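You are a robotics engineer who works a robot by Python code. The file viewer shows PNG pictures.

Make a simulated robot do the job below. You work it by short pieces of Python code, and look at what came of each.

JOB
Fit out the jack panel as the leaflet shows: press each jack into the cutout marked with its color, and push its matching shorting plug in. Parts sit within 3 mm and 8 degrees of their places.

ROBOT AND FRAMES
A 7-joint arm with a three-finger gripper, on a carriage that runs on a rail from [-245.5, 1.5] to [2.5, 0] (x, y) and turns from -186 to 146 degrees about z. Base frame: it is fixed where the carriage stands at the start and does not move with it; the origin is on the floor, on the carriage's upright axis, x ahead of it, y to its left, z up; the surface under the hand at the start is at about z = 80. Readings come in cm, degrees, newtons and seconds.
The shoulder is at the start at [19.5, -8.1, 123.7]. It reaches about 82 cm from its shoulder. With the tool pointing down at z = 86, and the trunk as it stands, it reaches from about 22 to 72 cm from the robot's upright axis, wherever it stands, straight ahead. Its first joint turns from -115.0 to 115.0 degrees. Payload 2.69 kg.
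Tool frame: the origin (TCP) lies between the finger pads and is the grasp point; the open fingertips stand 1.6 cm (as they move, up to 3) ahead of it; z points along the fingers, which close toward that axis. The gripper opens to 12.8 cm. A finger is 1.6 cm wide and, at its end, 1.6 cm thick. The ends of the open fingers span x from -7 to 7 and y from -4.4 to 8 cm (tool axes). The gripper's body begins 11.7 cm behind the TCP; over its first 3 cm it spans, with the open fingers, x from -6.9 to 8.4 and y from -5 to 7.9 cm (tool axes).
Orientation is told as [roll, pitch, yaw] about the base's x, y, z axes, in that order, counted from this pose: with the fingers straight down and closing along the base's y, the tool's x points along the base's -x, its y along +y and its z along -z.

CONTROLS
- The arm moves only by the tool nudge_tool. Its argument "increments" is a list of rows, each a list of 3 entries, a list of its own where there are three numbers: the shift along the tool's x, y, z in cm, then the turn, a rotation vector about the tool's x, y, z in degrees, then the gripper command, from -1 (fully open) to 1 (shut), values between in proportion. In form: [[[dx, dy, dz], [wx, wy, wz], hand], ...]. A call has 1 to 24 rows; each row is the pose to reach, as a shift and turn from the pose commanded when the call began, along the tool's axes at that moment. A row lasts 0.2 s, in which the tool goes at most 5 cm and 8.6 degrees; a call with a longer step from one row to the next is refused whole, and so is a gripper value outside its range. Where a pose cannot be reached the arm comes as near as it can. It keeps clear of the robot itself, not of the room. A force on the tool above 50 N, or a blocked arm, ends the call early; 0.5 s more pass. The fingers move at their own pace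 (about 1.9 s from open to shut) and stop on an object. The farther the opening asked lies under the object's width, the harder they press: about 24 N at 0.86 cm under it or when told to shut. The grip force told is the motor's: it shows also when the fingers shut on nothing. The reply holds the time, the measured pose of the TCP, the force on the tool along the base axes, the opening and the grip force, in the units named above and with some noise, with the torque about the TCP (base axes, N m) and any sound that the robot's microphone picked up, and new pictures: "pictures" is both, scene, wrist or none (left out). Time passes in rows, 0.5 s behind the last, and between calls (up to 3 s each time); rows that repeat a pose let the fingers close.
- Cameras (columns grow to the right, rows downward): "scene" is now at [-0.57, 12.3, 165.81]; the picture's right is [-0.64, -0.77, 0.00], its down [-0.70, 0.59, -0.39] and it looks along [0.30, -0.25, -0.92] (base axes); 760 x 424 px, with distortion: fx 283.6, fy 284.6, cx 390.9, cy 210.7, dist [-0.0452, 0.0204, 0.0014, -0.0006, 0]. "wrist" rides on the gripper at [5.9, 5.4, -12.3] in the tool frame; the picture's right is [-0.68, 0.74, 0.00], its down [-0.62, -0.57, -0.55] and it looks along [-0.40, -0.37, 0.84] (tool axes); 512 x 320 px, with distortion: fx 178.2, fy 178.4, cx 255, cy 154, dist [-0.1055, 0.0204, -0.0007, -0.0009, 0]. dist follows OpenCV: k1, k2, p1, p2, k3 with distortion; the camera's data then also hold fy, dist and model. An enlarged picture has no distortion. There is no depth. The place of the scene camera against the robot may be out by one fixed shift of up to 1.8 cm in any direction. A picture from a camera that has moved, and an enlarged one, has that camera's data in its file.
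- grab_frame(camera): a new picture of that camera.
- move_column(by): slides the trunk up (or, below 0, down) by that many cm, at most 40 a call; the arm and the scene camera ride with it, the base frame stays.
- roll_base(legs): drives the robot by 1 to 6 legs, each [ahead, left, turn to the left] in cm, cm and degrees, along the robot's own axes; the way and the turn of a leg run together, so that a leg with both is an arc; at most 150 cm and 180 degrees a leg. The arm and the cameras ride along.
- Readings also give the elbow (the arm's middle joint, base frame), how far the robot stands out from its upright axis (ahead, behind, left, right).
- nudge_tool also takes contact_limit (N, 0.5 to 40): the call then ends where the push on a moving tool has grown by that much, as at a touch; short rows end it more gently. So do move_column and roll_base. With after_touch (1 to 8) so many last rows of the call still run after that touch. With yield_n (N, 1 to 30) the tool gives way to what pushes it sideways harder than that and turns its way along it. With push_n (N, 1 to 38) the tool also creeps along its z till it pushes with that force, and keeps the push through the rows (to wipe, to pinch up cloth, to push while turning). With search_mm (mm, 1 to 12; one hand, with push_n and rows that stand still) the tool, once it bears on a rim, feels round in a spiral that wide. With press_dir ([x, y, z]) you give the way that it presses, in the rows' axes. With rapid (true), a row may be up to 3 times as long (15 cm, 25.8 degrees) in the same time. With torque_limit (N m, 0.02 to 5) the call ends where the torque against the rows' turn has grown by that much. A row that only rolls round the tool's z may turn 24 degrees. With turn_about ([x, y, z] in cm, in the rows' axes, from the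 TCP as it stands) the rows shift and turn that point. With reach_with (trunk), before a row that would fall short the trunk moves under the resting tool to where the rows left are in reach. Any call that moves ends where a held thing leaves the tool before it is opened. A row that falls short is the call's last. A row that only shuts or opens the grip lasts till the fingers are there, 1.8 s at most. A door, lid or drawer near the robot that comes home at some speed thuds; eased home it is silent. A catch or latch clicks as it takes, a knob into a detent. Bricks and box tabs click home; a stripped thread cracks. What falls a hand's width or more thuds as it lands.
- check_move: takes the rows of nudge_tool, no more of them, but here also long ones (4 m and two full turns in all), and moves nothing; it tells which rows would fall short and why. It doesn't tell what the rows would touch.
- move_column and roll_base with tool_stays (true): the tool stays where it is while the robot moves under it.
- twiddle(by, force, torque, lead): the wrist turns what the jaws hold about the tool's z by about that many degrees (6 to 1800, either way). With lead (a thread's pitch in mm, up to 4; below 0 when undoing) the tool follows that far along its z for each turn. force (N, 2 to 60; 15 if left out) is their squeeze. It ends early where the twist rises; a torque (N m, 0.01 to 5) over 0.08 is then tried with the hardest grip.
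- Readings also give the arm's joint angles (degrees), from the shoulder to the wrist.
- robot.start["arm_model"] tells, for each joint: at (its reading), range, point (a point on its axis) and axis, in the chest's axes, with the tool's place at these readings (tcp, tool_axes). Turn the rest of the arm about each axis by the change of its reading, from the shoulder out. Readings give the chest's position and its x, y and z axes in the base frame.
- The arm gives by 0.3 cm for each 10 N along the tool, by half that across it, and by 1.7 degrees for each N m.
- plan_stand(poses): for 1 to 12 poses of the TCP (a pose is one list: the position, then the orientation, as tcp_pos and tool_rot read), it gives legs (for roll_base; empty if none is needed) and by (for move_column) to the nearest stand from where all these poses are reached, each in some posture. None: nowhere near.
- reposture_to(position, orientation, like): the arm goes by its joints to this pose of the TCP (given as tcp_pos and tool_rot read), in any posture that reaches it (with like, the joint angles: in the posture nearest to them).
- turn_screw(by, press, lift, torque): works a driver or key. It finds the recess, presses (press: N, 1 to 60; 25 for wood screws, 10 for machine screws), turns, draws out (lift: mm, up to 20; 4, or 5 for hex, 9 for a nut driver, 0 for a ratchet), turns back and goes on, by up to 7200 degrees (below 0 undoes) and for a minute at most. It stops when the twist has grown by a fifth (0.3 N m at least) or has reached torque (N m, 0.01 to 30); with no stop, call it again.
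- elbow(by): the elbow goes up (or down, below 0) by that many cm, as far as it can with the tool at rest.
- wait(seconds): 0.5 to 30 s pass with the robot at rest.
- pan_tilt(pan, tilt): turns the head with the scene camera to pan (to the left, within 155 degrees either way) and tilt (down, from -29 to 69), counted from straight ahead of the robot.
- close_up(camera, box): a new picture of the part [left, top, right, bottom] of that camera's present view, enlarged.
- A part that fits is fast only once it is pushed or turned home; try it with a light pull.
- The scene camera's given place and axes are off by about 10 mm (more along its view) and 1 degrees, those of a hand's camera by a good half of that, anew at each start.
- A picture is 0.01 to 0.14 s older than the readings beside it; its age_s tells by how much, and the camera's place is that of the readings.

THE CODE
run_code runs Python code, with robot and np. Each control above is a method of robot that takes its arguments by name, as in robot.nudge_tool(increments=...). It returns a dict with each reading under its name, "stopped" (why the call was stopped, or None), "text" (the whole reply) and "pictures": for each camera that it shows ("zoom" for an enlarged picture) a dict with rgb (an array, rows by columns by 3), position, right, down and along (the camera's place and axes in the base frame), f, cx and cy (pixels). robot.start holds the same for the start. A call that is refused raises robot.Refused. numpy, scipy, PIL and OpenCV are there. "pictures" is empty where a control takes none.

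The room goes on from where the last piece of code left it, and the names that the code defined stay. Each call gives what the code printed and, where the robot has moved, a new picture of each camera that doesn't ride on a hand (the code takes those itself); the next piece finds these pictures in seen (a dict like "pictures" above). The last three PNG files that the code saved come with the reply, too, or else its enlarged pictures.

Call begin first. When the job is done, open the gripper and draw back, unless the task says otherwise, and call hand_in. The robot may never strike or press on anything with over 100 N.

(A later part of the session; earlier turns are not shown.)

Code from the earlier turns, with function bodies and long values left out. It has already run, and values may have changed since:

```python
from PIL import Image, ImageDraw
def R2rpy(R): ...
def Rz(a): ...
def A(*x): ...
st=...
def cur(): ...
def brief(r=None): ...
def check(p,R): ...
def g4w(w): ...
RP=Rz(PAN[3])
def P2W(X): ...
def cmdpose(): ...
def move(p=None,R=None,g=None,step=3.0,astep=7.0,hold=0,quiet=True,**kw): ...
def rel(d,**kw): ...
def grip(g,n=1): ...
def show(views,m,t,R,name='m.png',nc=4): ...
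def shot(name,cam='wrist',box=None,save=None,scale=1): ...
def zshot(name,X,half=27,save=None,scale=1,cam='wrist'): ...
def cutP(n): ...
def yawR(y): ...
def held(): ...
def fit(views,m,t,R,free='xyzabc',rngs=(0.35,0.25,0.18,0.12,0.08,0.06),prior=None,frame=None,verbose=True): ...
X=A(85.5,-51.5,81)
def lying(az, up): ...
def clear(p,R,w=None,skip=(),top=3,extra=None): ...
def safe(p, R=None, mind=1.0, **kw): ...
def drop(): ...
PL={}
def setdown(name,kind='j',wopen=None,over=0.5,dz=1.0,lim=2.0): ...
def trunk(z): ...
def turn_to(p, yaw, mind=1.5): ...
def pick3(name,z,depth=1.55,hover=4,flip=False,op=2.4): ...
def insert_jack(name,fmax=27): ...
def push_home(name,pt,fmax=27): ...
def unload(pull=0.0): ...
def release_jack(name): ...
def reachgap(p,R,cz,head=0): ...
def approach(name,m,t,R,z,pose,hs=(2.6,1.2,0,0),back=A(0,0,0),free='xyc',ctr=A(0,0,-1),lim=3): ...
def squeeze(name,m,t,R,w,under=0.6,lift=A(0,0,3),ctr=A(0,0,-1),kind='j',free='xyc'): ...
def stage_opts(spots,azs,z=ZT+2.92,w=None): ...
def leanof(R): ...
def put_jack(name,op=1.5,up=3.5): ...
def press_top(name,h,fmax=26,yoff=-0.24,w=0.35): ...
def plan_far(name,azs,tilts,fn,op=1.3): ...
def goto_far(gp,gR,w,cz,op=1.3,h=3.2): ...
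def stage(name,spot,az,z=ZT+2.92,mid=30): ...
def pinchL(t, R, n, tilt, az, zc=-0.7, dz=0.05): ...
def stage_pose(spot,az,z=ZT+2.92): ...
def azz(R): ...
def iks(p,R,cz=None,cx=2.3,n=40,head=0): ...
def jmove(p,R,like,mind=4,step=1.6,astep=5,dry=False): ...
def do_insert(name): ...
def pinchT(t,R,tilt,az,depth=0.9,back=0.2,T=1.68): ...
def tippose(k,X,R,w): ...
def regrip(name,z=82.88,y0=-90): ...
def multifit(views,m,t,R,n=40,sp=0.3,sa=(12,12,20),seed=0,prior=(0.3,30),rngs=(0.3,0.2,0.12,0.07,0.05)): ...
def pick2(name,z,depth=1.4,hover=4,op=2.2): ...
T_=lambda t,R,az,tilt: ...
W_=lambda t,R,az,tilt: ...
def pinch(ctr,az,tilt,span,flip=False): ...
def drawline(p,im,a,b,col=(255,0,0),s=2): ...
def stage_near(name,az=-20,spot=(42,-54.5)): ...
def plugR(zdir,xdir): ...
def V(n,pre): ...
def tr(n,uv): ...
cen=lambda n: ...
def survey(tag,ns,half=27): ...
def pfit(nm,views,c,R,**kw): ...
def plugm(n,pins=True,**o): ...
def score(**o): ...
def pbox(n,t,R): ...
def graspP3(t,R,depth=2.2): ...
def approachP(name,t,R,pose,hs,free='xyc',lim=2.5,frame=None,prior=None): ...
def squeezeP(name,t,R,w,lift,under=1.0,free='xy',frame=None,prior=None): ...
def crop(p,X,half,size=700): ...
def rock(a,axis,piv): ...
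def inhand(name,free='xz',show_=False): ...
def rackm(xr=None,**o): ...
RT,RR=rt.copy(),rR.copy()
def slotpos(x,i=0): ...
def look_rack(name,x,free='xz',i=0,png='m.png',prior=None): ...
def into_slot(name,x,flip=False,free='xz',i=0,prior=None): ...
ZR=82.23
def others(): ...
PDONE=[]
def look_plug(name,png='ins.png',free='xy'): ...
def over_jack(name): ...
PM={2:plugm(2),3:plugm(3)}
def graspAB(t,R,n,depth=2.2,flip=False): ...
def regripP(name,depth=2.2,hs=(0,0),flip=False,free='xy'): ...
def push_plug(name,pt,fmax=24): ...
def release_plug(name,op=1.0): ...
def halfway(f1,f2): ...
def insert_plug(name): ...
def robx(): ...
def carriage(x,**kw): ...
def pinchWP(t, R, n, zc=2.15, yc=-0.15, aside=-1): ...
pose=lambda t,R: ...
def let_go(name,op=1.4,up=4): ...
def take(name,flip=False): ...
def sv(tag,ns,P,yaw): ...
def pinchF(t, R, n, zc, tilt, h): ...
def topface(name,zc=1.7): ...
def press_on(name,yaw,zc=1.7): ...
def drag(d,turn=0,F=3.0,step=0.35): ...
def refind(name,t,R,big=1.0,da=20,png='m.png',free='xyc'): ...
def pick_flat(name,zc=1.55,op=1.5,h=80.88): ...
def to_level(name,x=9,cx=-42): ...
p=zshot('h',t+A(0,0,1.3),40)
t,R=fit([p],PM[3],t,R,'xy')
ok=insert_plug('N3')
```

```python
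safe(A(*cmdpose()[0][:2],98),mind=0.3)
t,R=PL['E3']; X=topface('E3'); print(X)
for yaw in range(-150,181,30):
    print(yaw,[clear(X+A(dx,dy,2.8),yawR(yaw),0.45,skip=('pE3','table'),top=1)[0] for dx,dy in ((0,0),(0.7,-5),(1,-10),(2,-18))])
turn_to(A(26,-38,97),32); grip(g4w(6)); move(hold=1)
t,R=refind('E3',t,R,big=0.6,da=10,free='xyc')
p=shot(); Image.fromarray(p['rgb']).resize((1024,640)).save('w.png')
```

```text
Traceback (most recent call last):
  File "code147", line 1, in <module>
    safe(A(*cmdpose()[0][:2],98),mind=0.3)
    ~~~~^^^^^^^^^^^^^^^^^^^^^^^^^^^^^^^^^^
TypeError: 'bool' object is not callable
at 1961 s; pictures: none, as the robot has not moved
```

```python
import dis, gc, types
c=[o for o in gc.get_objects() if isinstance(o,types.FunctionType) and o.__name__=='ok']; print(c)
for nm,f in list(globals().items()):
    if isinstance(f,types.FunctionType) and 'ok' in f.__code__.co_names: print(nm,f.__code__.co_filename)
dis.dis(safe)
import linecache; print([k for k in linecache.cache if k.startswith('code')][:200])
```

```text
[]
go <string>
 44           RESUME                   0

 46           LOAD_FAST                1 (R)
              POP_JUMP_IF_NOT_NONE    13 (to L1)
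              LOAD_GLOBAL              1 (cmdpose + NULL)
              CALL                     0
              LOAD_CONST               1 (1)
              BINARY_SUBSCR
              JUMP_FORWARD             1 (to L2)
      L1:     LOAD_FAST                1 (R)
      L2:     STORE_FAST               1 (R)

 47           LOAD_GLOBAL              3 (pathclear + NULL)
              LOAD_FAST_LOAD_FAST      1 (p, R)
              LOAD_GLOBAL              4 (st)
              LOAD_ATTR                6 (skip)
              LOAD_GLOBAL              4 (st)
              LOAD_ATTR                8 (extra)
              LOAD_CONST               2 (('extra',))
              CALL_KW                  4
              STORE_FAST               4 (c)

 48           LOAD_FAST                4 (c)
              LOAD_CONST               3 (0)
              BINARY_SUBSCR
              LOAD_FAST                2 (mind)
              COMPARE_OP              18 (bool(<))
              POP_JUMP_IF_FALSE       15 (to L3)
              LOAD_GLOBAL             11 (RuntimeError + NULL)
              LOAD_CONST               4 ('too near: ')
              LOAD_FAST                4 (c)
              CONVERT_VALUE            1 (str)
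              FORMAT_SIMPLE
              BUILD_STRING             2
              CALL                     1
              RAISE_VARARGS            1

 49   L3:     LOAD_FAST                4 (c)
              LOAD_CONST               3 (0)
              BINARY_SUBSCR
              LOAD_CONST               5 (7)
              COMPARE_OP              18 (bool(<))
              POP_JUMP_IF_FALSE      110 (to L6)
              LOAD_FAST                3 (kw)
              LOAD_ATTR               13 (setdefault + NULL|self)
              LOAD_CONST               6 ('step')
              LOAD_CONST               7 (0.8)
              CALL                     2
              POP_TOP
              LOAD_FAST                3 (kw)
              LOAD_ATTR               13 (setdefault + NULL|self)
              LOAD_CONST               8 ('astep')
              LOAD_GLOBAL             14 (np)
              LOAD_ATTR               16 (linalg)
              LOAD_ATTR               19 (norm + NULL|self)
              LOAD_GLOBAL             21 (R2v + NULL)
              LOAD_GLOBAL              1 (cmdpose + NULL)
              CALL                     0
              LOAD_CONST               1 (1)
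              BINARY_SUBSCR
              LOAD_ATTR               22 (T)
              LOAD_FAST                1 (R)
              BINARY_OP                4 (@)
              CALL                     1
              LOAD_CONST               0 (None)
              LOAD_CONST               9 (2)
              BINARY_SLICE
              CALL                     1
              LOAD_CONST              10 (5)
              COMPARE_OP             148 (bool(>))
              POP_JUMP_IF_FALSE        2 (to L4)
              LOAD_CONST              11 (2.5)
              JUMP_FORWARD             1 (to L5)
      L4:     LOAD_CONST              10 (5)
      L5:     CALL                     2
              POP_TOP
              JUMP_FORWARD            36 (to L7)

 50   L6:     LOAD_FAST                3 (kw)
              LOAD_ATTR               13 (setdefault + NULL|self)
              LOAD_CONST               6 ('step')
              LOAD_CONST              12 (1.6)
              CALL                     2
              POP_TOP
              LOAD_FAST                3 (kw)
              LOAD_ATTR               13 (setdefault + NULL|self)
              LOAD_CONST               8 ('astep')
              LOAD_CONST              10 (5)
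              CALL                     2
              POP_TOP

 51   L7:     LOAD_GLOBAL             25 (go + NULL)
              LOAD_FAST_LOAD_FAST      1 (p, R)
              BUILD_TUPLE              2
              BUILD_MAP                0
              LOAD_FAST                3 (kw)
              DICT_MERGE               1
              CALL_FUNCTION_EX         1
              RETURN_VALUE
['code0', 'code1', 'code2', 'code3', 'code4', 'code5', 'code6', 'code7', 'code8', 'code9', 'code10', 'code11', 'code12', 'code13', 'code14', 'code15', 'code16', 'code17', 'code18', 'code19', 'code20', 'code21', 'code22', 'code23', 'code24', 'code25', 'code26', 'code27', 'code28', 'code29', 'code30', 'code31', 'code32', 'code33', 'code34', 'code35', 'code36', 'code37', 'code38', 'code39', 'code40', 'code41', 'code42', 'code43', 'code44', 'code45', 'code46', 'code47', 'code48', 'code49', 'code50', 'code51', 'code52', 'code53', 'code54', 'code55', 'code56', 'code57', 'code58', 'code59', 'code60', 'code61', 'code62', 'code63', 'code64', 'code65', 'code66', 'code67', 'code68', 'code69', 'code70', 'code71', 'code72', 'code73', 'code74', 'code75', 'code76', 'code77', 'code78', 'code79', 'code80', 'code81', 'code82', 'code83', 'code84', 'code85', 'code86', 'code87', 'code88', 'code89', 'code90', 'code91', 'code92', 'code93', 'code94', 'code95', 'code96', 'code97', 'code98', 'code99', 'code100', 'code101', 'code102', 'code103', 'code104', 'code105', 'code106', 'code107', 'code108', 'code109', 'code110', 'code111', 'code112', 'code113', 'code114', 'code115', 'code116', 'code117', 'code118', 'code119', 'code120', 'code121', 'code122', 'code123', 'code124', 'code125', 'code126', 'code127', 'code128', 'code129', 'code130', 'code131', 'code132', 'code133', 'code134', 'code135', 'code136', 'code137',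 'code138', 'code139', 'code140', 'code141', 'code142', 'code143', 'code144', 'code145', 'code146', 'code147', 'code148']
at 1961 s; pictures: none, as the robot has not moved
```

```python
def ok(p,R):
    t=check(p,R)
    if 'every row' not in t: print('NO',p,R2rpy(R),t); return False
    return True
safe(A(*cmdpose()[0][:2],98),mind=0.3)
t,R=PL['E3']; X=topface('E3'); print(X)
for yaw in range(-150,181,30):
    print(yaw,[clear(X+A(dx,dy,2.8),yawR(yaw),0.45,skip=('pE3','table'),top=1)[0] for dx,dy in ((0,0),(0.7,-5),(1,-10),(2,-18))])
turn_to(A(26,-38,97),32); grip(g4w(6)); move(hold=1)
t,R=refind('E3',t,R,big=0.6,da=10,free='xyc')
p=shot('t0',save='w.png',scale=2)
```

```text
[ 25.747 -37.76   81.531]
-150 [(1.42, 'rack', 'Ctip'), (1.82, 'panel', 'Bk1'), (1.74, 'panel', 'Bk1'), (3.39, 'rack', 'Ctip')]
-120 [(1.51, 'rack', 'Ctip'), (1.37, 'panel', 'Ak1'), (1.38, 'panel', 'Ak1'), (3.73, 'rack', 'Ctip')]
-90 [(1.58, 'panel', 'Ak1'), (1.16, 'panel', 'Ak1'), (1.09, 'panel', 'Ak1'), (3.59, 'rack', 'Btip')]
-60 [(1.51, 'rack', 'Btip'), (1.31, 'panel', 'Ak1'), (1.24, 'panel', 'Ak1'), (3.34, 'rack', 'Btip')]
-30 [(1.42, 'rack', 'Btip'), (1.82, 'panel', 'Ak1'), (1.74, 'panel', 'Ak1'), (3.39, 'rack', 'Btip')]
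0 [(1.51, 'rack', 'Btip'), (1.37, 'panel', 'Ck1'), (1.38, 'panel', 'Ck1'), (3.73, 'rack', 'Btip')]
30 [(1.58, 'panel', 'Ck1'), (1.16, 'panel', 'Ck1'), (1.09, 'panel', 'Ck1'), (3.59, 'rack', 'Atip')]
60 [(1.51, 'rack', 'Atip'), (1.31, 'panel', 'Ck1'), (1.24, 'panel', 'Ck1'), (3.34, 'rack', 'Atip')]
90 [(1.42, 'rack', 'Atip'), (1.82, 'panel', 'Ck1'), (1.74, 'panel', 'Ck1'), (3.39, 'rack', 'Atip')]
120 [(1.51, 'rack', 'Atip'), (1.37, 'panel', 'Bk1'), (1.38, 'panel', 'Bk1'), (3.73, 'rack', 'Atip')]
150 [(1.58, 'panel', 'Bk1'), (1.16, 'panel', 'Bk1'), (1.09, 'panel', 'Bk1'), (3.59, 'rack', 'Ctip')]
180 [(1.51, 'rack', 'Ctip'), (1.31, 'panel', 'Bk1'), (1.24, 'panel', 'Bk1'), (3.34, 'rack', 'Ctip')]
fit [ 24.752 -36.404  80.832] rot [67.207 56.546  0.87 ] yaw -139.3 inl (165, 255)
at 1971 s; pictures: scene, m.png, w.png
```

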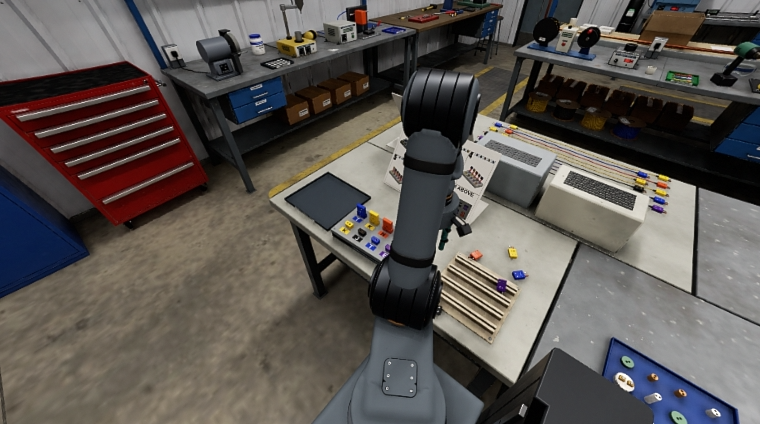

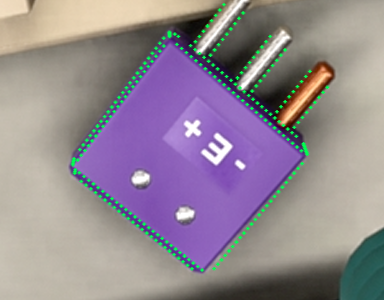

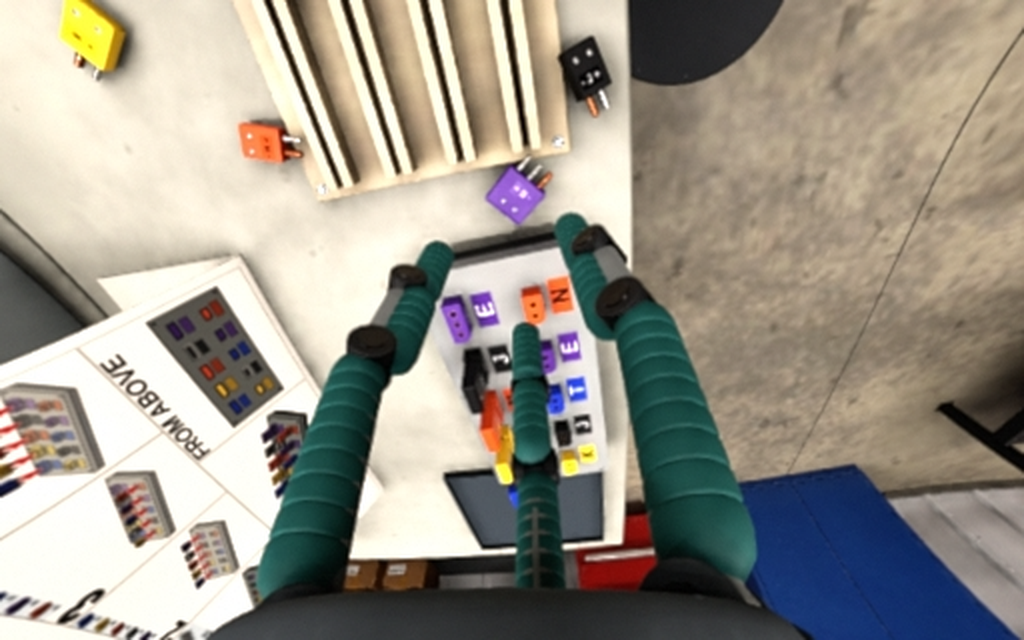

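```python
st.skip=('pE3',); press_on('E3',30); rel([0,0,-0.15],step=0.1,hold=2); print(st.r.get('mean force'))
drag((0.9,-2.0),turn=-30,F=4); p=zshot('h',cur()[0]-A(0,0,3),40,save='z1.png')
```

```text
touch True [25.89, -37.65, 84.07] expected z 84.33
[-0.01, 0.6, 2.58]
   SOUND ['stopped in row 7: the held thing left the tool; the commanded pose is now the measured one'] t 1983.1
drag [26.35, -38.71, 83.96] None stopped in row 7: the held thing left the tool; the commanded pose is now the measured one
at 1983 s; pictures: scene, z1.png
```

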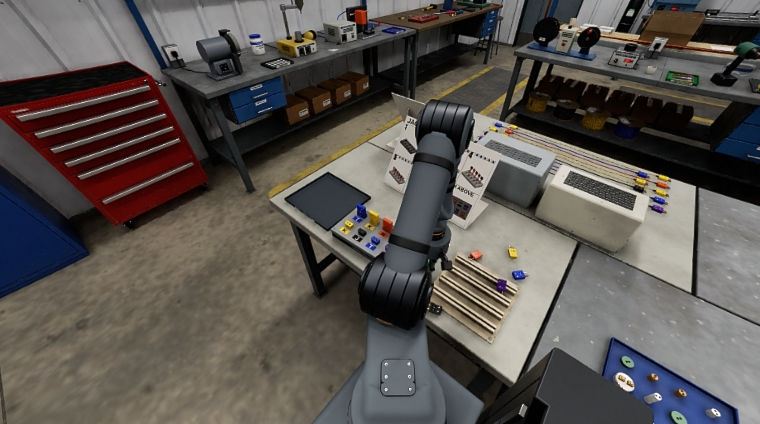

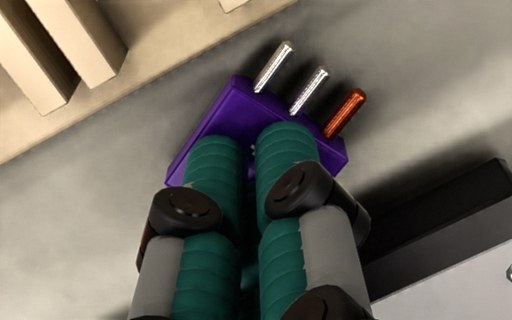

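```python
print(R2rpy(cmdpose()[1]),st.r['ft_force'])
drag((0.5,-3.5),turn=-20,F=4); p=zshot('h',cur()[0]-A(0,0,3),50,save='z1.png')
```

```text
[ 0.1  0.  13.2] [-0.6, -0.6, 1.0]
drag [26.86, -42.19, 83.98] [-0.2, 1.06, 3.79] None
at 1986 s; pictures: scene, z1.png
```

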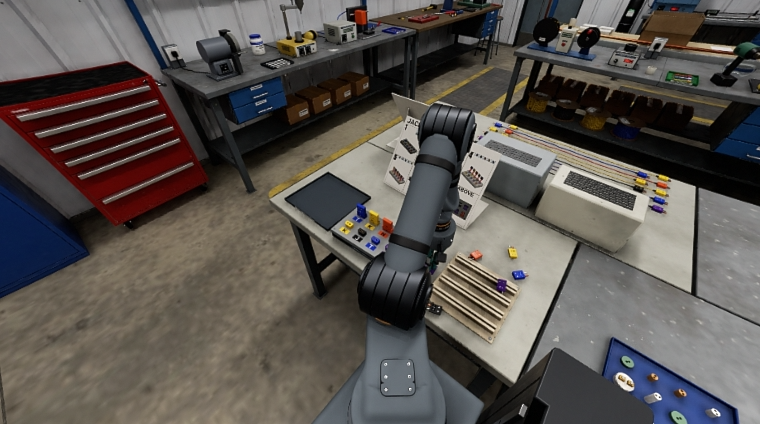

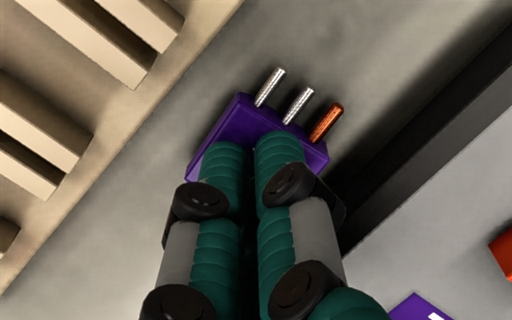

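```python
for d in ((0.1,-6),(0.4,-5),(1.5,-4.5)):
    print(clear(cmdpose()[0]+A(*d,0),cmdpose()[1],0.45,skip=('pE3','table'),top=2))
    r=drag(d,F=4)
    if r['stopped']: break
c=cur()[0].copy(); rel([0,0,2.5],step=0.5); grip(g4w(6)); R=lying(-87,-1); t,R=refind('E3',A(c[0],c[1],80.62)-R@A(0,0,1.7),R,big=1.2); print(t,azz(R))
```

```text
[(1.37, 'panel', 'Ck1'), (2.26, 'rack', 'Btip')]
drag [26.95, -48.37, 83.91] [0.52, 0.92, 3.75] None
[(2.59, 'rack', 'Btip'), (3.67, 'panel', 'Ak1')]
drag [27.26, -53.34, 83.95] [0.03, 0.3, 3.57] None
[(5.49, 'rack', 'Btip'), (6.44, 'leaflet', 'Ctip')]
drag [28.88, -57.81, 83.93] [-0.46, 0.48, 3.4] None
fit [ 29.2   -55.947  80.62 ] rot [89.957 -2.77  -0.   ] yaw 178.2 inl (176, 227)
[ 29.2   -55.947  80.62 ] -91.76354438997639
at 2000 s; pictures: scene, m.png
```

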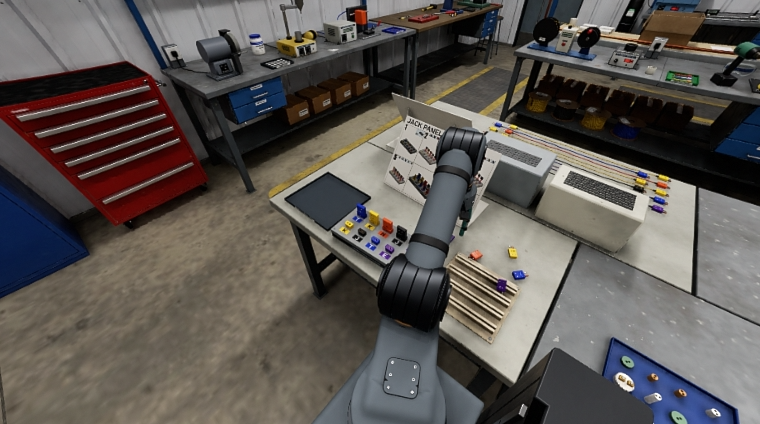

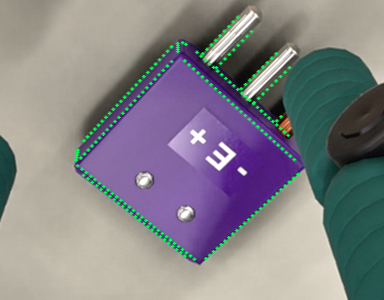

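```python
t,R=PL['E3']; gp,gR,w=pinchF(t,R,3,1.55,0,80.88); c=clear(gp,gR,w+1.5,skip=('table','pE3'),top=3); print(gp,R2rpy(gR),w,c)
if c[0][0]>0.6:
    st.skip=('pE3',); f1,f2=pick_flat('E3'); brief()
```

```text
[ 29.185 -59.014  83.09 ] [  0.      0.    178.236] 4.462355658198614 [(2.0, 'leaflet', 'Atip'), (3.21, 'rack', 'Ctip'), (4.74, 'rails3', 'Ck1')]
[(0.57, 'pE3', 'Ctip'), (2.0, 'leaflet', 'Atip'), (3.21, 'rack', 'Ctip')]
fit [ 29.205 -55.797  80.62 ] rot [89.955 -2.844  0.   ] yaw 178.2 inl (135, 236)
fit [ 29.169 -55.774  80.62 ] rot [89.954 -2.871 -0.   ] yaw 178.2 inl (156, 240)
fit [ 29.134 -55.722  80.62 ] rot [89.945 -3.133 -0.   ] yaw 178.0 inl (139, 241)
floor True -0.11
fit [ 29.162 -55.709  80.62 ] rot [89.961 -2.638 -0.   ] yaw 178.3 inl (135, 238)
grip 4.3 expected 4.46 19.6 [-0.01, 0.04, -0.01]
fit [ 29.15  -55.846  83.62 ] rot [89.967 -2.419  0.   ] yaw 178.5 inl (145, 182)
fit [ 29.179 -55.836  83.675] rot [91.838 -3.234 -0.972] yaw 177.4 inl (145, 183)
free fit: turn [-1.904  0.943 -1.197] shift [-0.021 -0.055  0.126]
hold [-0.061 -2.942  2.46 ]
t 2025.7 p [29.12, -58.77, 86.03] rot [0.0, -0.3, 177.9] F [-0.6, -0.6, -0.2] T [-0.05, 0.01, 0.01] w 4.3 gf 19.4 q [41.4, 37.9, 68.3, 55.6, -18.2, 65.9, 85.0] STOP: None
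   >> joints allow a turn about the tool's z of: [90.0, -270.0]
at 2027 s; pictures: scene, g.png
```

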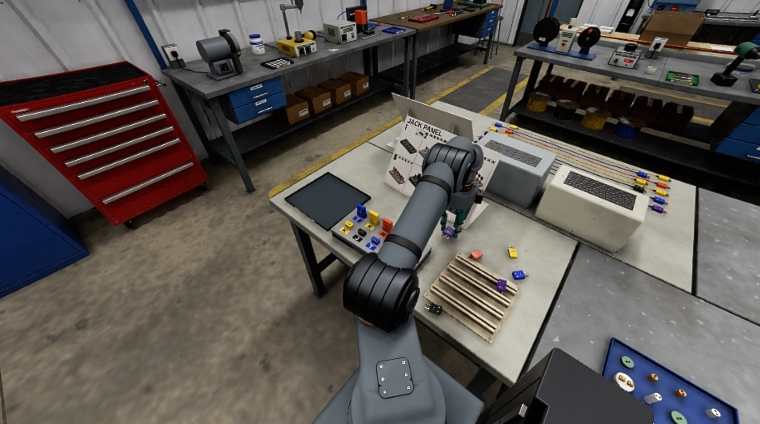

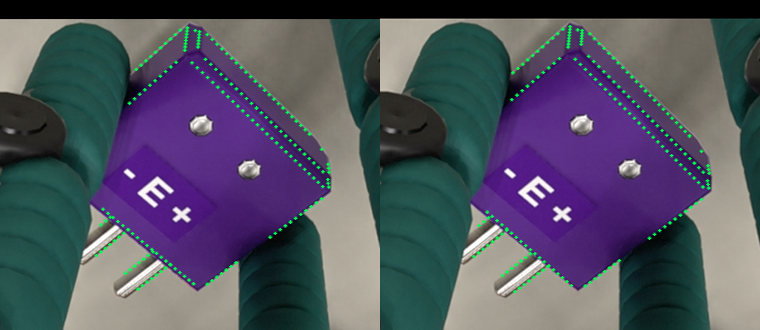

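```python
print(st.skip, st.extra is not None)
safe(A(30,-54,92),mind=0.3)
t2,R2=to_level('E3'); halfway(held(),(t2,R2))
c,R_=look_rack('E3',9,free='xz')
```

```text
('pE3',) True
carriage [-42.13, 0.32, 0.2] [-42.2, 0.24, 116.68]
(np.float64(-90.46147998841815), np.float64(90.0)) [(0.34, 'rails0', 'Ctip'), (1.3, 'rack', 'Ck1'), (1.75, 'table', 'Cprox')]
jmove to [   5.    0.   74.  111. -130.  110. -120.] 38 rows, clearance (10.18, 'rails0', 'Ctip')
t 2077.9 p [8.95, -33.75, 87.37] rot [90.1, 0.6, 179.4] F [-0.2, 0.2, 0.5] T [0.01, 0.02, 0.02] w 4.3 gf 20.1 q [17.0, -14.3, 94.8, 88.5, -127.6, 109.7, -121.6] STOP: None
   >> mean force: [0.11, -0.12, -0.2]
   >> joints allow a turn about the tool's z of: [360.0, -50.0]
fit [  8.998 -36.069  84.45 ] rot [ 2.437 -1.126  0.023] yaw 179.0 inl (111, 176)
turn [-2.451  0.948 -0.474] shift [-0.049 -0.089 -0.005]
fit [  8.977 -36.114  84.478] rot [ 1.219 -0.634  0.007] yaw 179.3 inl (137, 182)
fit [ 11.743 -36.135  82.253] rot [0. 0. 0.] yaw -0.6 inl (154, 186)
plug vs slot [-0.027 -0.007  2.224] rack shift [ 0.004 -0.048  0.041]
at 2080 s; pictures: scene, g.png, m.png
```

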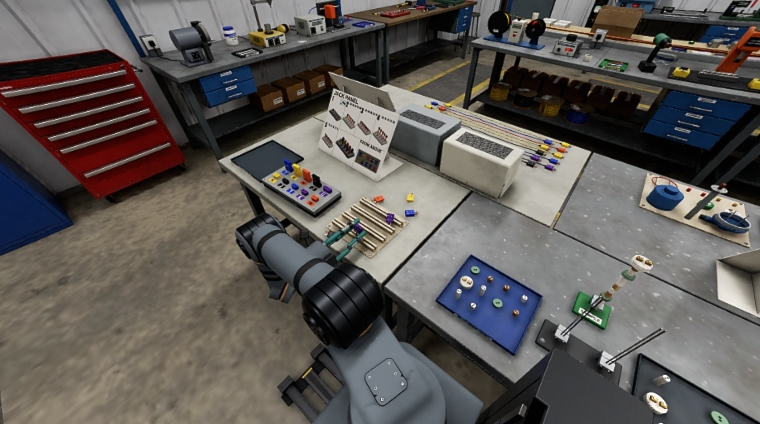

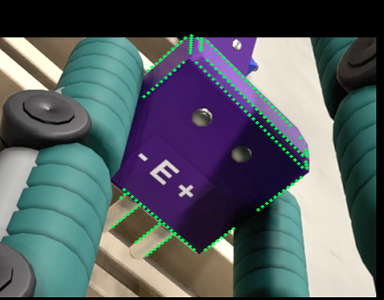

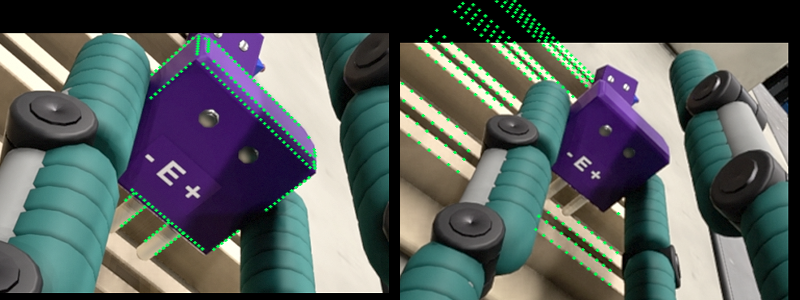

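```python
def let_go_level(name,x=9,op=1.2):
    m=PM[int(name[1])]; w=st.r['grip_width']; t,R=held(); grip(g4w(w+0.4),2); grip(g4w(w+op)); drop(); R=RR@Rz(180); t0=A(t[0],slotpos(t[0])[1],ZR)
    p=zshot('h',t+A(0,0,1.3),27); t,R=fit([p],m,t0,R,'xy'); PL[name]=(A(t[0],t0[1],ZR),R); show([p],m,t,R,'put.png'); st.lock=False
def level_out(name):
    st.lock=False; safe(cmdpose()[0]+A(0,4,0.7),mind=0.15,step=0.4); safe(cmdpose()[0]+A(0,0,10),mind=0.5)
    jmove(A(11,-36,103),yawR(-20),[40,0,38,80,-20,70,-36]); m=PM[int(name[1])]
    t,R=PL[name]; p=zshot('h',t+A(0,0,1.3),40); t,R=fit([p],m,t,R,'xy'); show([p],m,t,R,'m.png'); PL[name]=(t,R)
h=into_slot('E3',9,flip=True,free='xz')
if h<0.5: let_go_level('E3')
```

```text
fit [  8.977 -36.114  84.478] rot [ 1.219 -0.634  0.007] yaw 179.3 inl (138, 183)
fit [ 11.743 -36.135  82.255] rot [0. 0. 0.] yaw -0.6 inl (161, 186)
plug vs slot [-0.027 -0.008  2.223] rack shift [ 0.004 -0.047  0.043]
fit [  9.005 -36.107  84.104] rot [ 0. -0. -0.] yaw 179.4 inl (135, 182)
fit [ 11.742 -36.08   82.235] rot [0. 0. 0.] yaw -0.5 inl (171, 187)
plug vs slot [ 0.003 -0.052  1.869] rack shift [0.003 0.007 0.022]
dy 0 height 1.67 [0.8, 0.6, -0.8]
dy 0.12 height 0.60 [-0.1, -0.3, 0.2]
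seated at 0.28 [-0.8, -0.1, 1.0]
fit [  8.918 -36.27   82.23 ] rot [0. 0. 0.] yaw 179.5 inl (91, 221)
at 2099 s; pictures: scene, m.png, put.png
```

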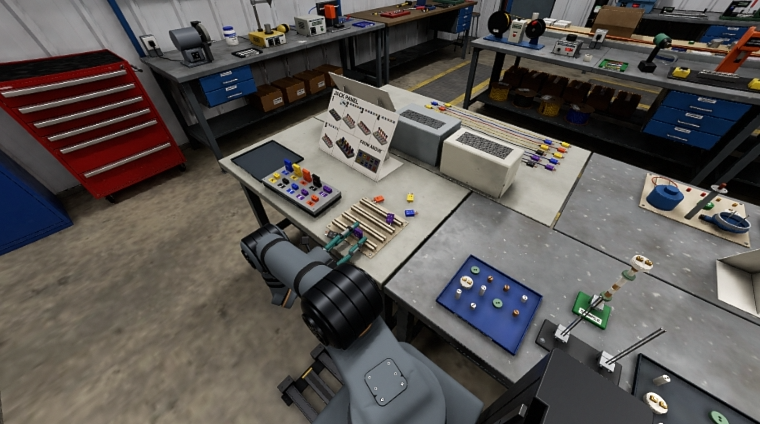

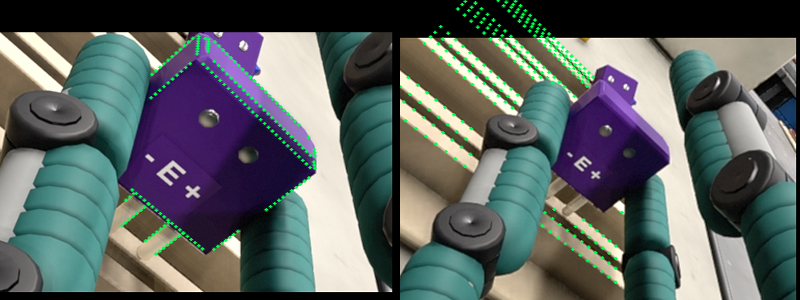

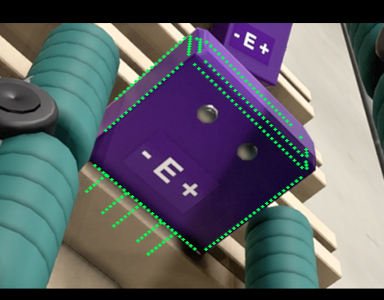

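```python
level_out('E3'); f1,f2=take('E3',flip=True); brief()
```

```text
jmove to [ 39.  -2.  39.  73. -23.  80. -40.] 38 rows, clearance (7.04, 'pE3', 'Ctip')
fit [  8.953 -36.083  82.23 ] rot [0. 0. 0.] yaw 179.5 inl (161, 231)
fit [  9.042 -36.011  82.23 ] rot [0. 0. 0.] yaw 179.5 inl (216, 257)
fit [  9.09  -35.996  82.23 ] rot [0. 0. 0.] yaw 179.5 inl (203, 257)
fit [  9.065 -36.036  82.23 ] rot [0. 0. 0.] yaw 179.5 inl (183, 255)
fit [  9.099 -36.036  82.23 ] rot [0. 0. 0.] yaw 179.5 inl (184, 255)
grip 1.68 expected 1.71 23.7 [-0.12, 0.08, 0.13]
fit [  9.159 -36.07   84.83 ] rot [ 0. -0. -0.] yaw 179.5 inl (148, 195)
fit [  9.14  -36.074  84.834] rot [-0.061  0.455  0.   ] yaw 179.4 inl (150, 194)
free fit: turn [ 0.065 -0.454 -0.151] shift [-0.042  0.037  0.004]
hold [0.854 0.445 4.059]
t 2125.7 p [10.15, -36.04, 88.77] rot [-0.2, -0.1, 29.6] F [0.2, -0.7, -1.7] T [-0.03, -0.01, 0.02] w 1.68 gf 23.6 q [33.1, 6.8, 52.0, 85.2, -13.1, 49.5, -82.2] STOP: None
   >> joints allow a turn about the tool's z of: [270.0, -90.0]
at 2126 s; pictures: scene, g.png
```

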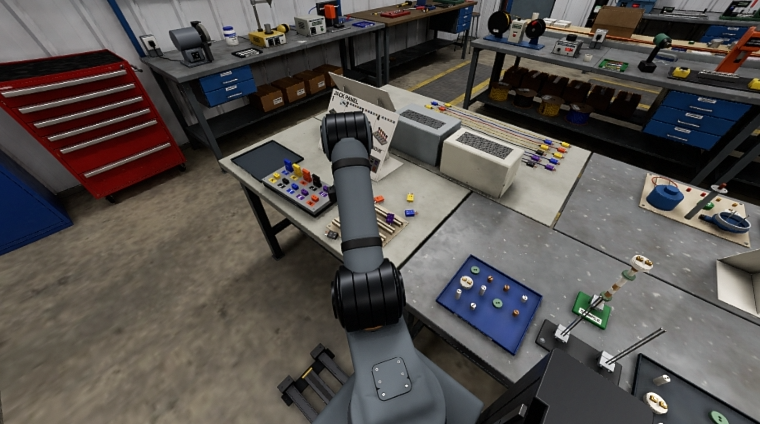

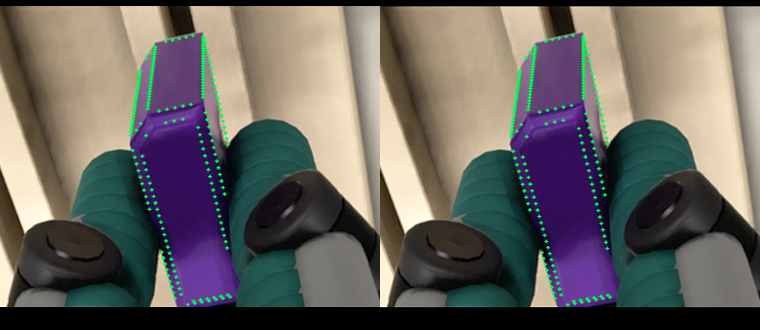

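```python
safe(A(*cmdpose()[0][:2],100),mind=0.3); turn_to(A(11,-38,100),-147); carriage(2.5); res=insert_plug('E3'); print(res); brief()
```

```text
carriage [1.67, 0.04, 0.2] [2.09, 0.06, 116.7]
plug in panel frame [-0.039 -0.017  3.972] [-0.178  0.082 -0.057] jack [-0.091  0.019  1.5  ] (141, 179) (191, 230) (77, 82) hold [0.909 0.479 4.056]
plug in panel frame [-0.005  0.064  3.331] [ 0.189 -0.028  0.003] jack [-0.109  0.025  1.5  ] (141, 179) (192, 210) (85, 85) hold [0.905 0.472 4.056]
plug in panel frame [ 0.061 -0.026  3.339] [ 0.105 -0.053 -0.037] jack [-0.115  0.028  1.5  ] (140, 181) (192, 210) (84, 84) hold [0.907 0.478 4.056]
try (0, 0) first touch 2.58 now 2.58 2.57 [-0.9  0.2 -0.3]
   SOUND ['heard: snap'] t 2158.7
[(2.56, 1.7), (2.51, 2.8), (2.39, 2.0), (2.26, 2.2), (2.14, 4.2), (2.11, 6.5), (2.01, 8.3), (1.85, 10.5), (1.55, 7.9), (1.58, 8.4), (1.58, 12.3), (1.58, 16.2)] side [-1.71  0.07]
pull test [-0.68 -0.18 -3.15] moved 0.0
E3 plug base over panel 1.75 (183, 257)
True
t 2167.5 p [33.42, -44.46, 93.12] rot [0.1, -0.4, -147.4] F [-0.6, -0.7, -0.1] T [-0.04, -0.02, -0.02] w 5.04 gf 0.1 q [16.6, 58.9, 43.4, 91.8, -14.2, 52.0, 58.8] STOP: None
   >> mean force: [-0.2, 0.24, 0.13]
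   >> joints allow a turn about the tool's z of: [120.0, -250.0]
at 2168 s; pictures: scene, ins.png, seat.png
```

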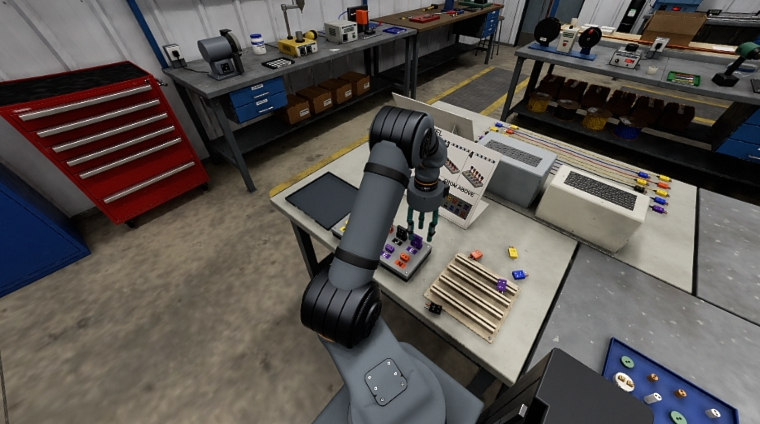

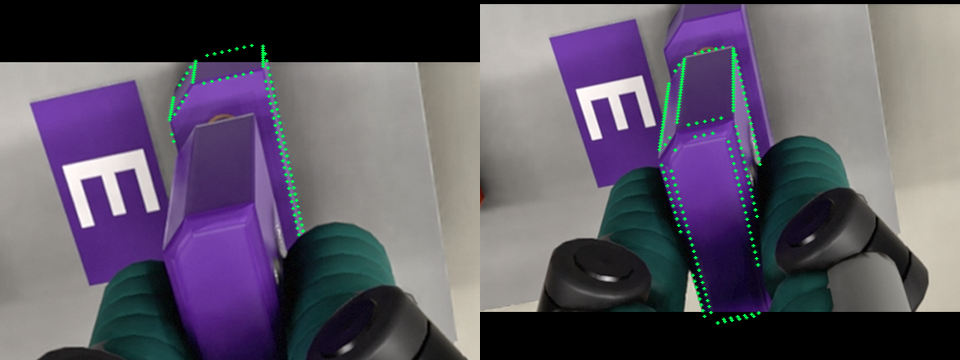

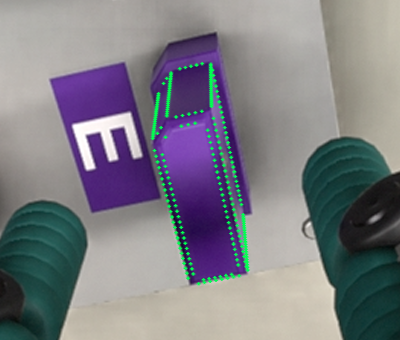

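```python
print(PDONE); safe(A(*cmdpose()[0][:2],98),mind=0.3)
for nm in ('N2','T2','K2'):
    t,R=PL[nm]; gp,gR,w=pinchF(t,R,2,1.55,0,80.88); print(nm,gp,R2rpy(gR),w,clear(gp,gR,w+1.5,skip=('table','p'+nm),top=3))
t,R=PL['N2']; gp,gR,w=pinchF(t,R,2,1.55,0,80.88); grip(g4w(6)); turn_to(gp+A(0,0,9),R2rpy(gR)[2]); move(hold=1)
t,R=refind('N2',t,R,big=0.6,da=10,free='xyc'); p=shot('t0',save='w.png',scale=2)
```

```text
['J3', 'T3', 'K3', 'N3', 'E3']
N2 [ 17.243 -57.86   83.054] [  0.      0.    160.806] 3.1806004618937647 [(0.6, 'rack', 'Ctip'), (2.16, 'rails3', 'Ck1'), (4.06, 'leaflet', 'cam')]
T2 [  3.567 -57.552  83.054] [  0.      0.    -43.431] 3.1806004618937647 [(0.39, 'rack', 'Atip'), (2.06, 'rails3', 'Ak1'), (2.4, 'pE2', 'Ak1')]
K2 [  7.3   -64.769  83.054] [ 0.     0.    32.639] 3.1806004618937647 [(2.48, 'pT2', 'Atip'), (7.08, 'rack', 'Ak1'), (7.4, 'pN2', 'Ck1')]
fit [ 18.065 -55.129  80.8  ] rot [ 86.807 -31.95   -0.   ] yaw 159.8 inl (139, 208)
at 2177 s; pictures: scene, m.png, w.png
```

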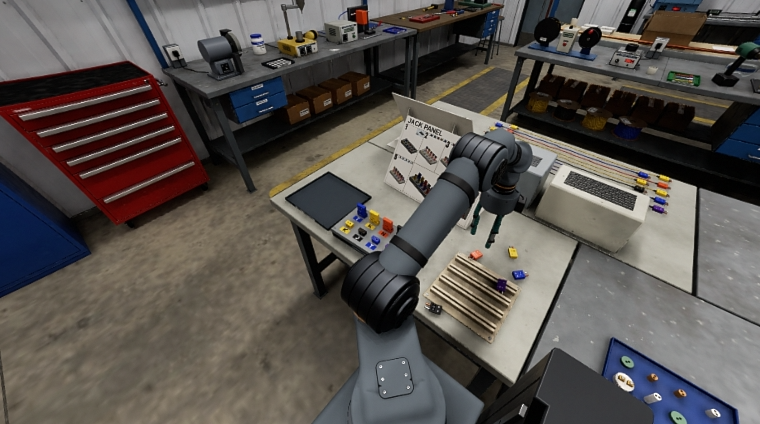

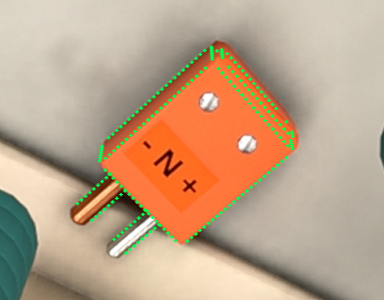

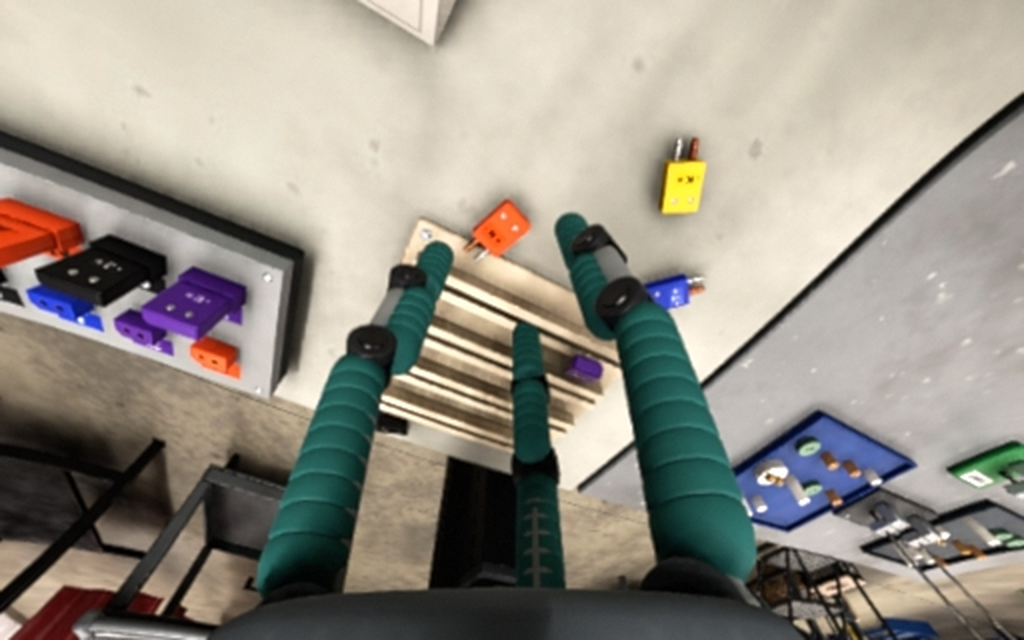

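```python
st.skip=('pN2',); f1,f2=pick_flat('N2',zc=1.6,op=1.3); brief()
```

```text
[(0.48, 'pN2', 'Ctip'), (0.56, 'rack', 'Ctip'), (2.11, 'rails3', 'Ck1')]
fit [ 18.043 -55.173  80.8  ] rot [ 86.816 -31.925  -0.   ] yaw 159.8 inl (134, 172)
fit [ 18.049 -55.124  80.8  ] rot [ 86.82  -31.914  -0.   ] yaw 159.8 inl (105, 170)
fit [ 18.055 -55.062  80.8  ] rot [ 86.766 -32.061  -0.   ] yaw 159.7 inl (101, 170)
floor True 0.02
fit [ 18.029 -55.052  80.8  ] rot [ 86.751 -32.102  -0.   ] yaw 159.7 inl (101, 173)
grip 2.98 expected 3.18 20.9 [-0.06, -0.01, 0.06]
fit [ 18.02  -55.257  83.8  ] rot [ 86.568 -32.591   0.   ] yaw 159.4 inl (73, 108)
fit [ 18.031 -55.259  83.825] rot [ 87.461 -32.537  -0.956] yaw 159.0 inl (80, 107)
free fit: turn [-0.823  0.712 -1.139] shift [-0.074 -0.033  0.192]
hold [-0.045 -2.598  2.37 ]
t 2195.7 p [17.08, -57.73, 86.09] rot [0.0, 0.0, 159.8] F [0.6, 0.8, -0.4] T [0.0, -0.02, -0.02] w 2.98 gf 20.3 q [39.9, 53.9, 64.6, 63.8, -16.4, 60.4, 90.5] STOP: None
   >> joints allow a turn about the tool's z of: [90.0, -280.0]
at 2197 s; pictures: scene, g.png
```

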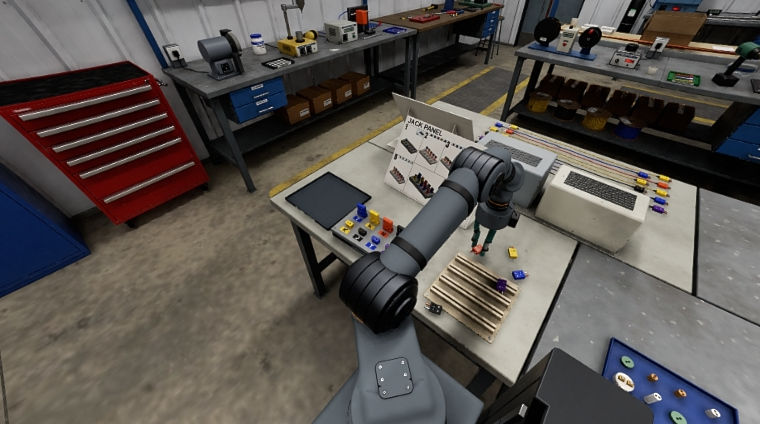

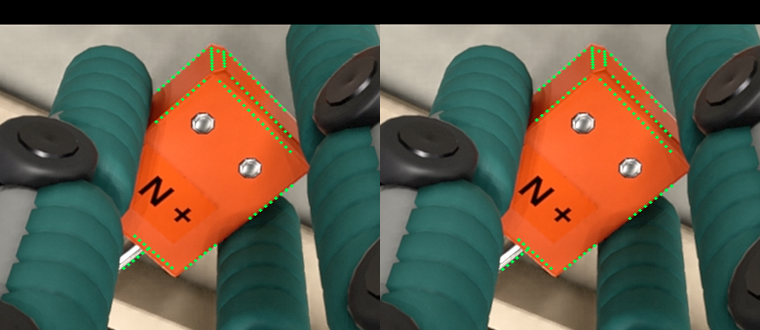

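```python
halfway(f1,f2); t2,R2=to_level('N2'); halfway(held(),(t2,R2))
c,R_=look_rack('N2',9,free='xz')
```

```text
carriage [-41.63, 0.39, 0.4] [-41.81, 0.38, 116.61]
(np.float64(-89.87446706663404), np.float64(92.90889663435938)) [(0.28, 'rails0', 'Btip'), (1.13, 'rack', 'Bk1'), (1.33, 'table', 'Bprox')]
jmove to [   6.   -0.   78.  109. -133.  115. -121.] 38 rows, clearance (10.5, 'rails0', 'Ctip')
t 2249.2 p [9.16, -33.65, 87.24] rot [92.9, -0.4, -179.8] F [0.0, -0.1, 0.0] T [-0.01, 0.01, 0.01] w 2.98 gf 21.0 q [16.8, -13.7, 98.3, 85.8, -130.6, 114.1, -124.0] STOP: None
   >> mean force: [-0.41, -0.27, -0.67]
   >> joints allow a turn about the tool's z of: [360.0, -40.0]
fit [  9.068 -36.111  84.654] rot [ 0.665 -0.154  0.001] yaw 178.6 inl (96, 107)
turn [-0.661  0.055 -1.043] shift [-0.001 -0.021 -0.003]
fit [  9.08  -36.122  84.662] rot [ 0.336 -0.119  0.   ] yaw 179.1 inl (94, 107)
fit [ 11.737 -36.137  82.248] rot [0. 0. 0.] yaw -0.4 inl (195, 208)
plug vs slot [ 0.082 -0.003  2.414] rack shift [-0.002 -0.05   0.035]
at 2252 s; pictures: scene, g.png, m.png
```

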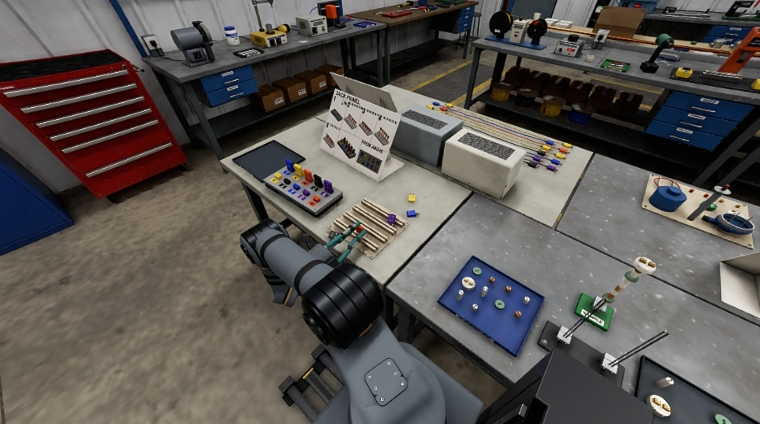

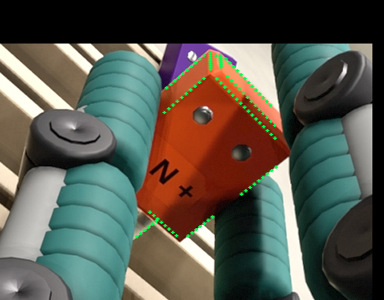

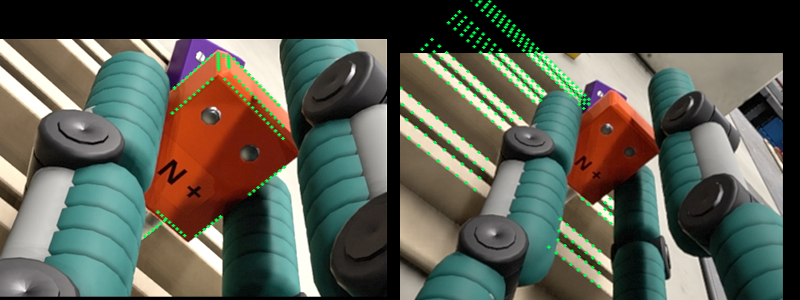

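```python
h=into_slot('N2',9,flip=True,free='xz')
if h<0.5: let_go_level('N2')
```

```text
fit [  9.077 -36.122  84.661] rot [ 0.336 -0.119  0.   ] yaw 179.1 inl (86, 107)
fit [ 11.737 -36.138  82.246] rot [0. 0. 0.] yaw -0.4 inl (193, 208)
plug vs slot [ 0.079 -0.003  2.415] rack shift [-0.002 -0.05   0.033]
fit [  8.999 -36.119  84.098] rot [ 0. -0. -0.] yaw 179.6 inl (76, 107)
fit [ 11.743 -36.149  82.263] rot [0. 0. 0.] yaw -0.6 inl (190, 212)
plug vs slot [-0.005  0.002  1.834] rack shift [ 0.005 -0.062  0.051]
dy 0 height 1.16 [0.0, -0.9, -0.6]
dy 0.12 height 0.60 [0.8, -0.4, -1.0]
seated at 0.14 [0.4, -0.8, 0.7]
fit [  8.967 -36.096  82.23 ] rot [0. 0. 0.] yaw 179.5 inl (92, 166)
at 2270 s; pictures: scene, m.png, put.png
```

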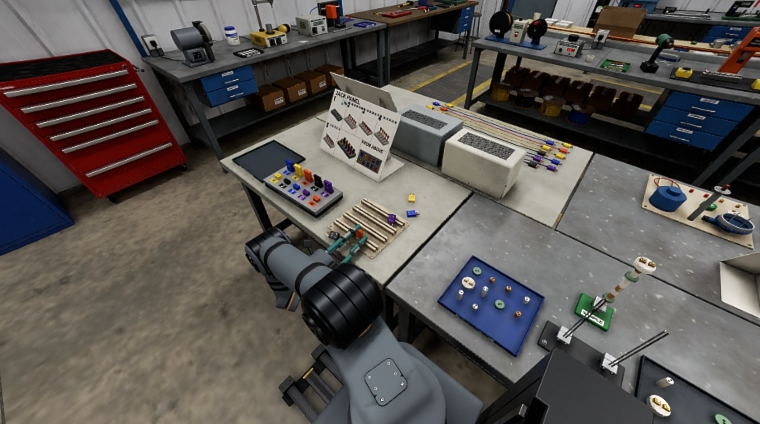

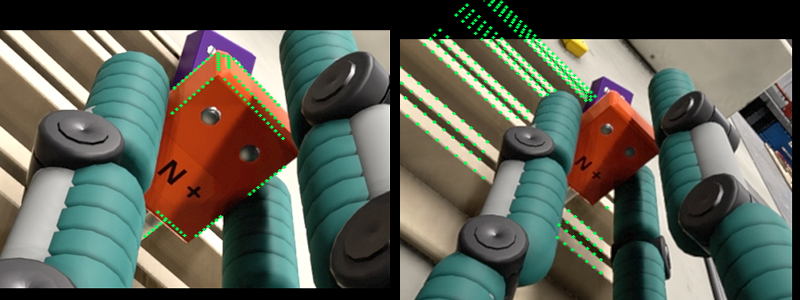

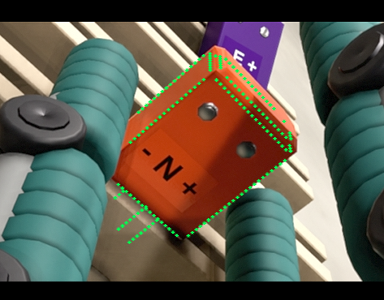

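```python
level_out('N2'); f1,f2=take('N2',flip=False); brief()
```

```text
jmove to [ 39.  -1.  39.  74. -23.  79. -40.] 38 rows, clearance (7.69, 'pN2', 'Ctip')
fit [  9.135 -36.154  82.23 ] rot [0. 0. 0.] yaw 179.5 inl (107, 187)
fit [  8.949 -35.95   82.23 ] rot [0. 0. 0.] yaw 179.5 inl (141, 186)
fit [  8.984 -35.963  82.23 ] rot [0. 0. 0.] yaw 179.5 inl (144, 186)
fit [  9.064 -35.997  82.23 ] rot [0. 0. 0.] yaw 179.5 inl (154, 186)
fit [  9.049 -35.937  82.23 ] rot [0. 0. 0.] yaw 179.5 inl (145, 186)
grip 1.71 expected 1.71 22.8 [-0.1, -0.19, 0.22]
fit [  8.906 -35.932  84.83 ] rot [ 0. -0. -0.] yaw 179.5 inl (96, 137)
fit [  8.907 -35.952  84.829] rot [-0.581 -0.071 -0.   ] yaw 179.8 inl (115, 137)
free fit: turn [0.58  0.075 0.225] shift [ 0.142  0.016 -0.001]
hold [0.526 0.289 4.059]
t 2298.9 p [8.37, -36.01, 89.07] rot [-0.1, 0.0, -150.4] F [-0.2, -0.1, -0.7] T [-0.01, 0.01, 0.03] w 1.71 gf 22.3 q [7.6, 42.8, 54.4, 79.2, -14.5, 54.4, 85.9] STOP: None
   >> joints allow a turn about the tool's z of: [90.0, -270.0]
at 2299 s; pictures: scene, g.png
```

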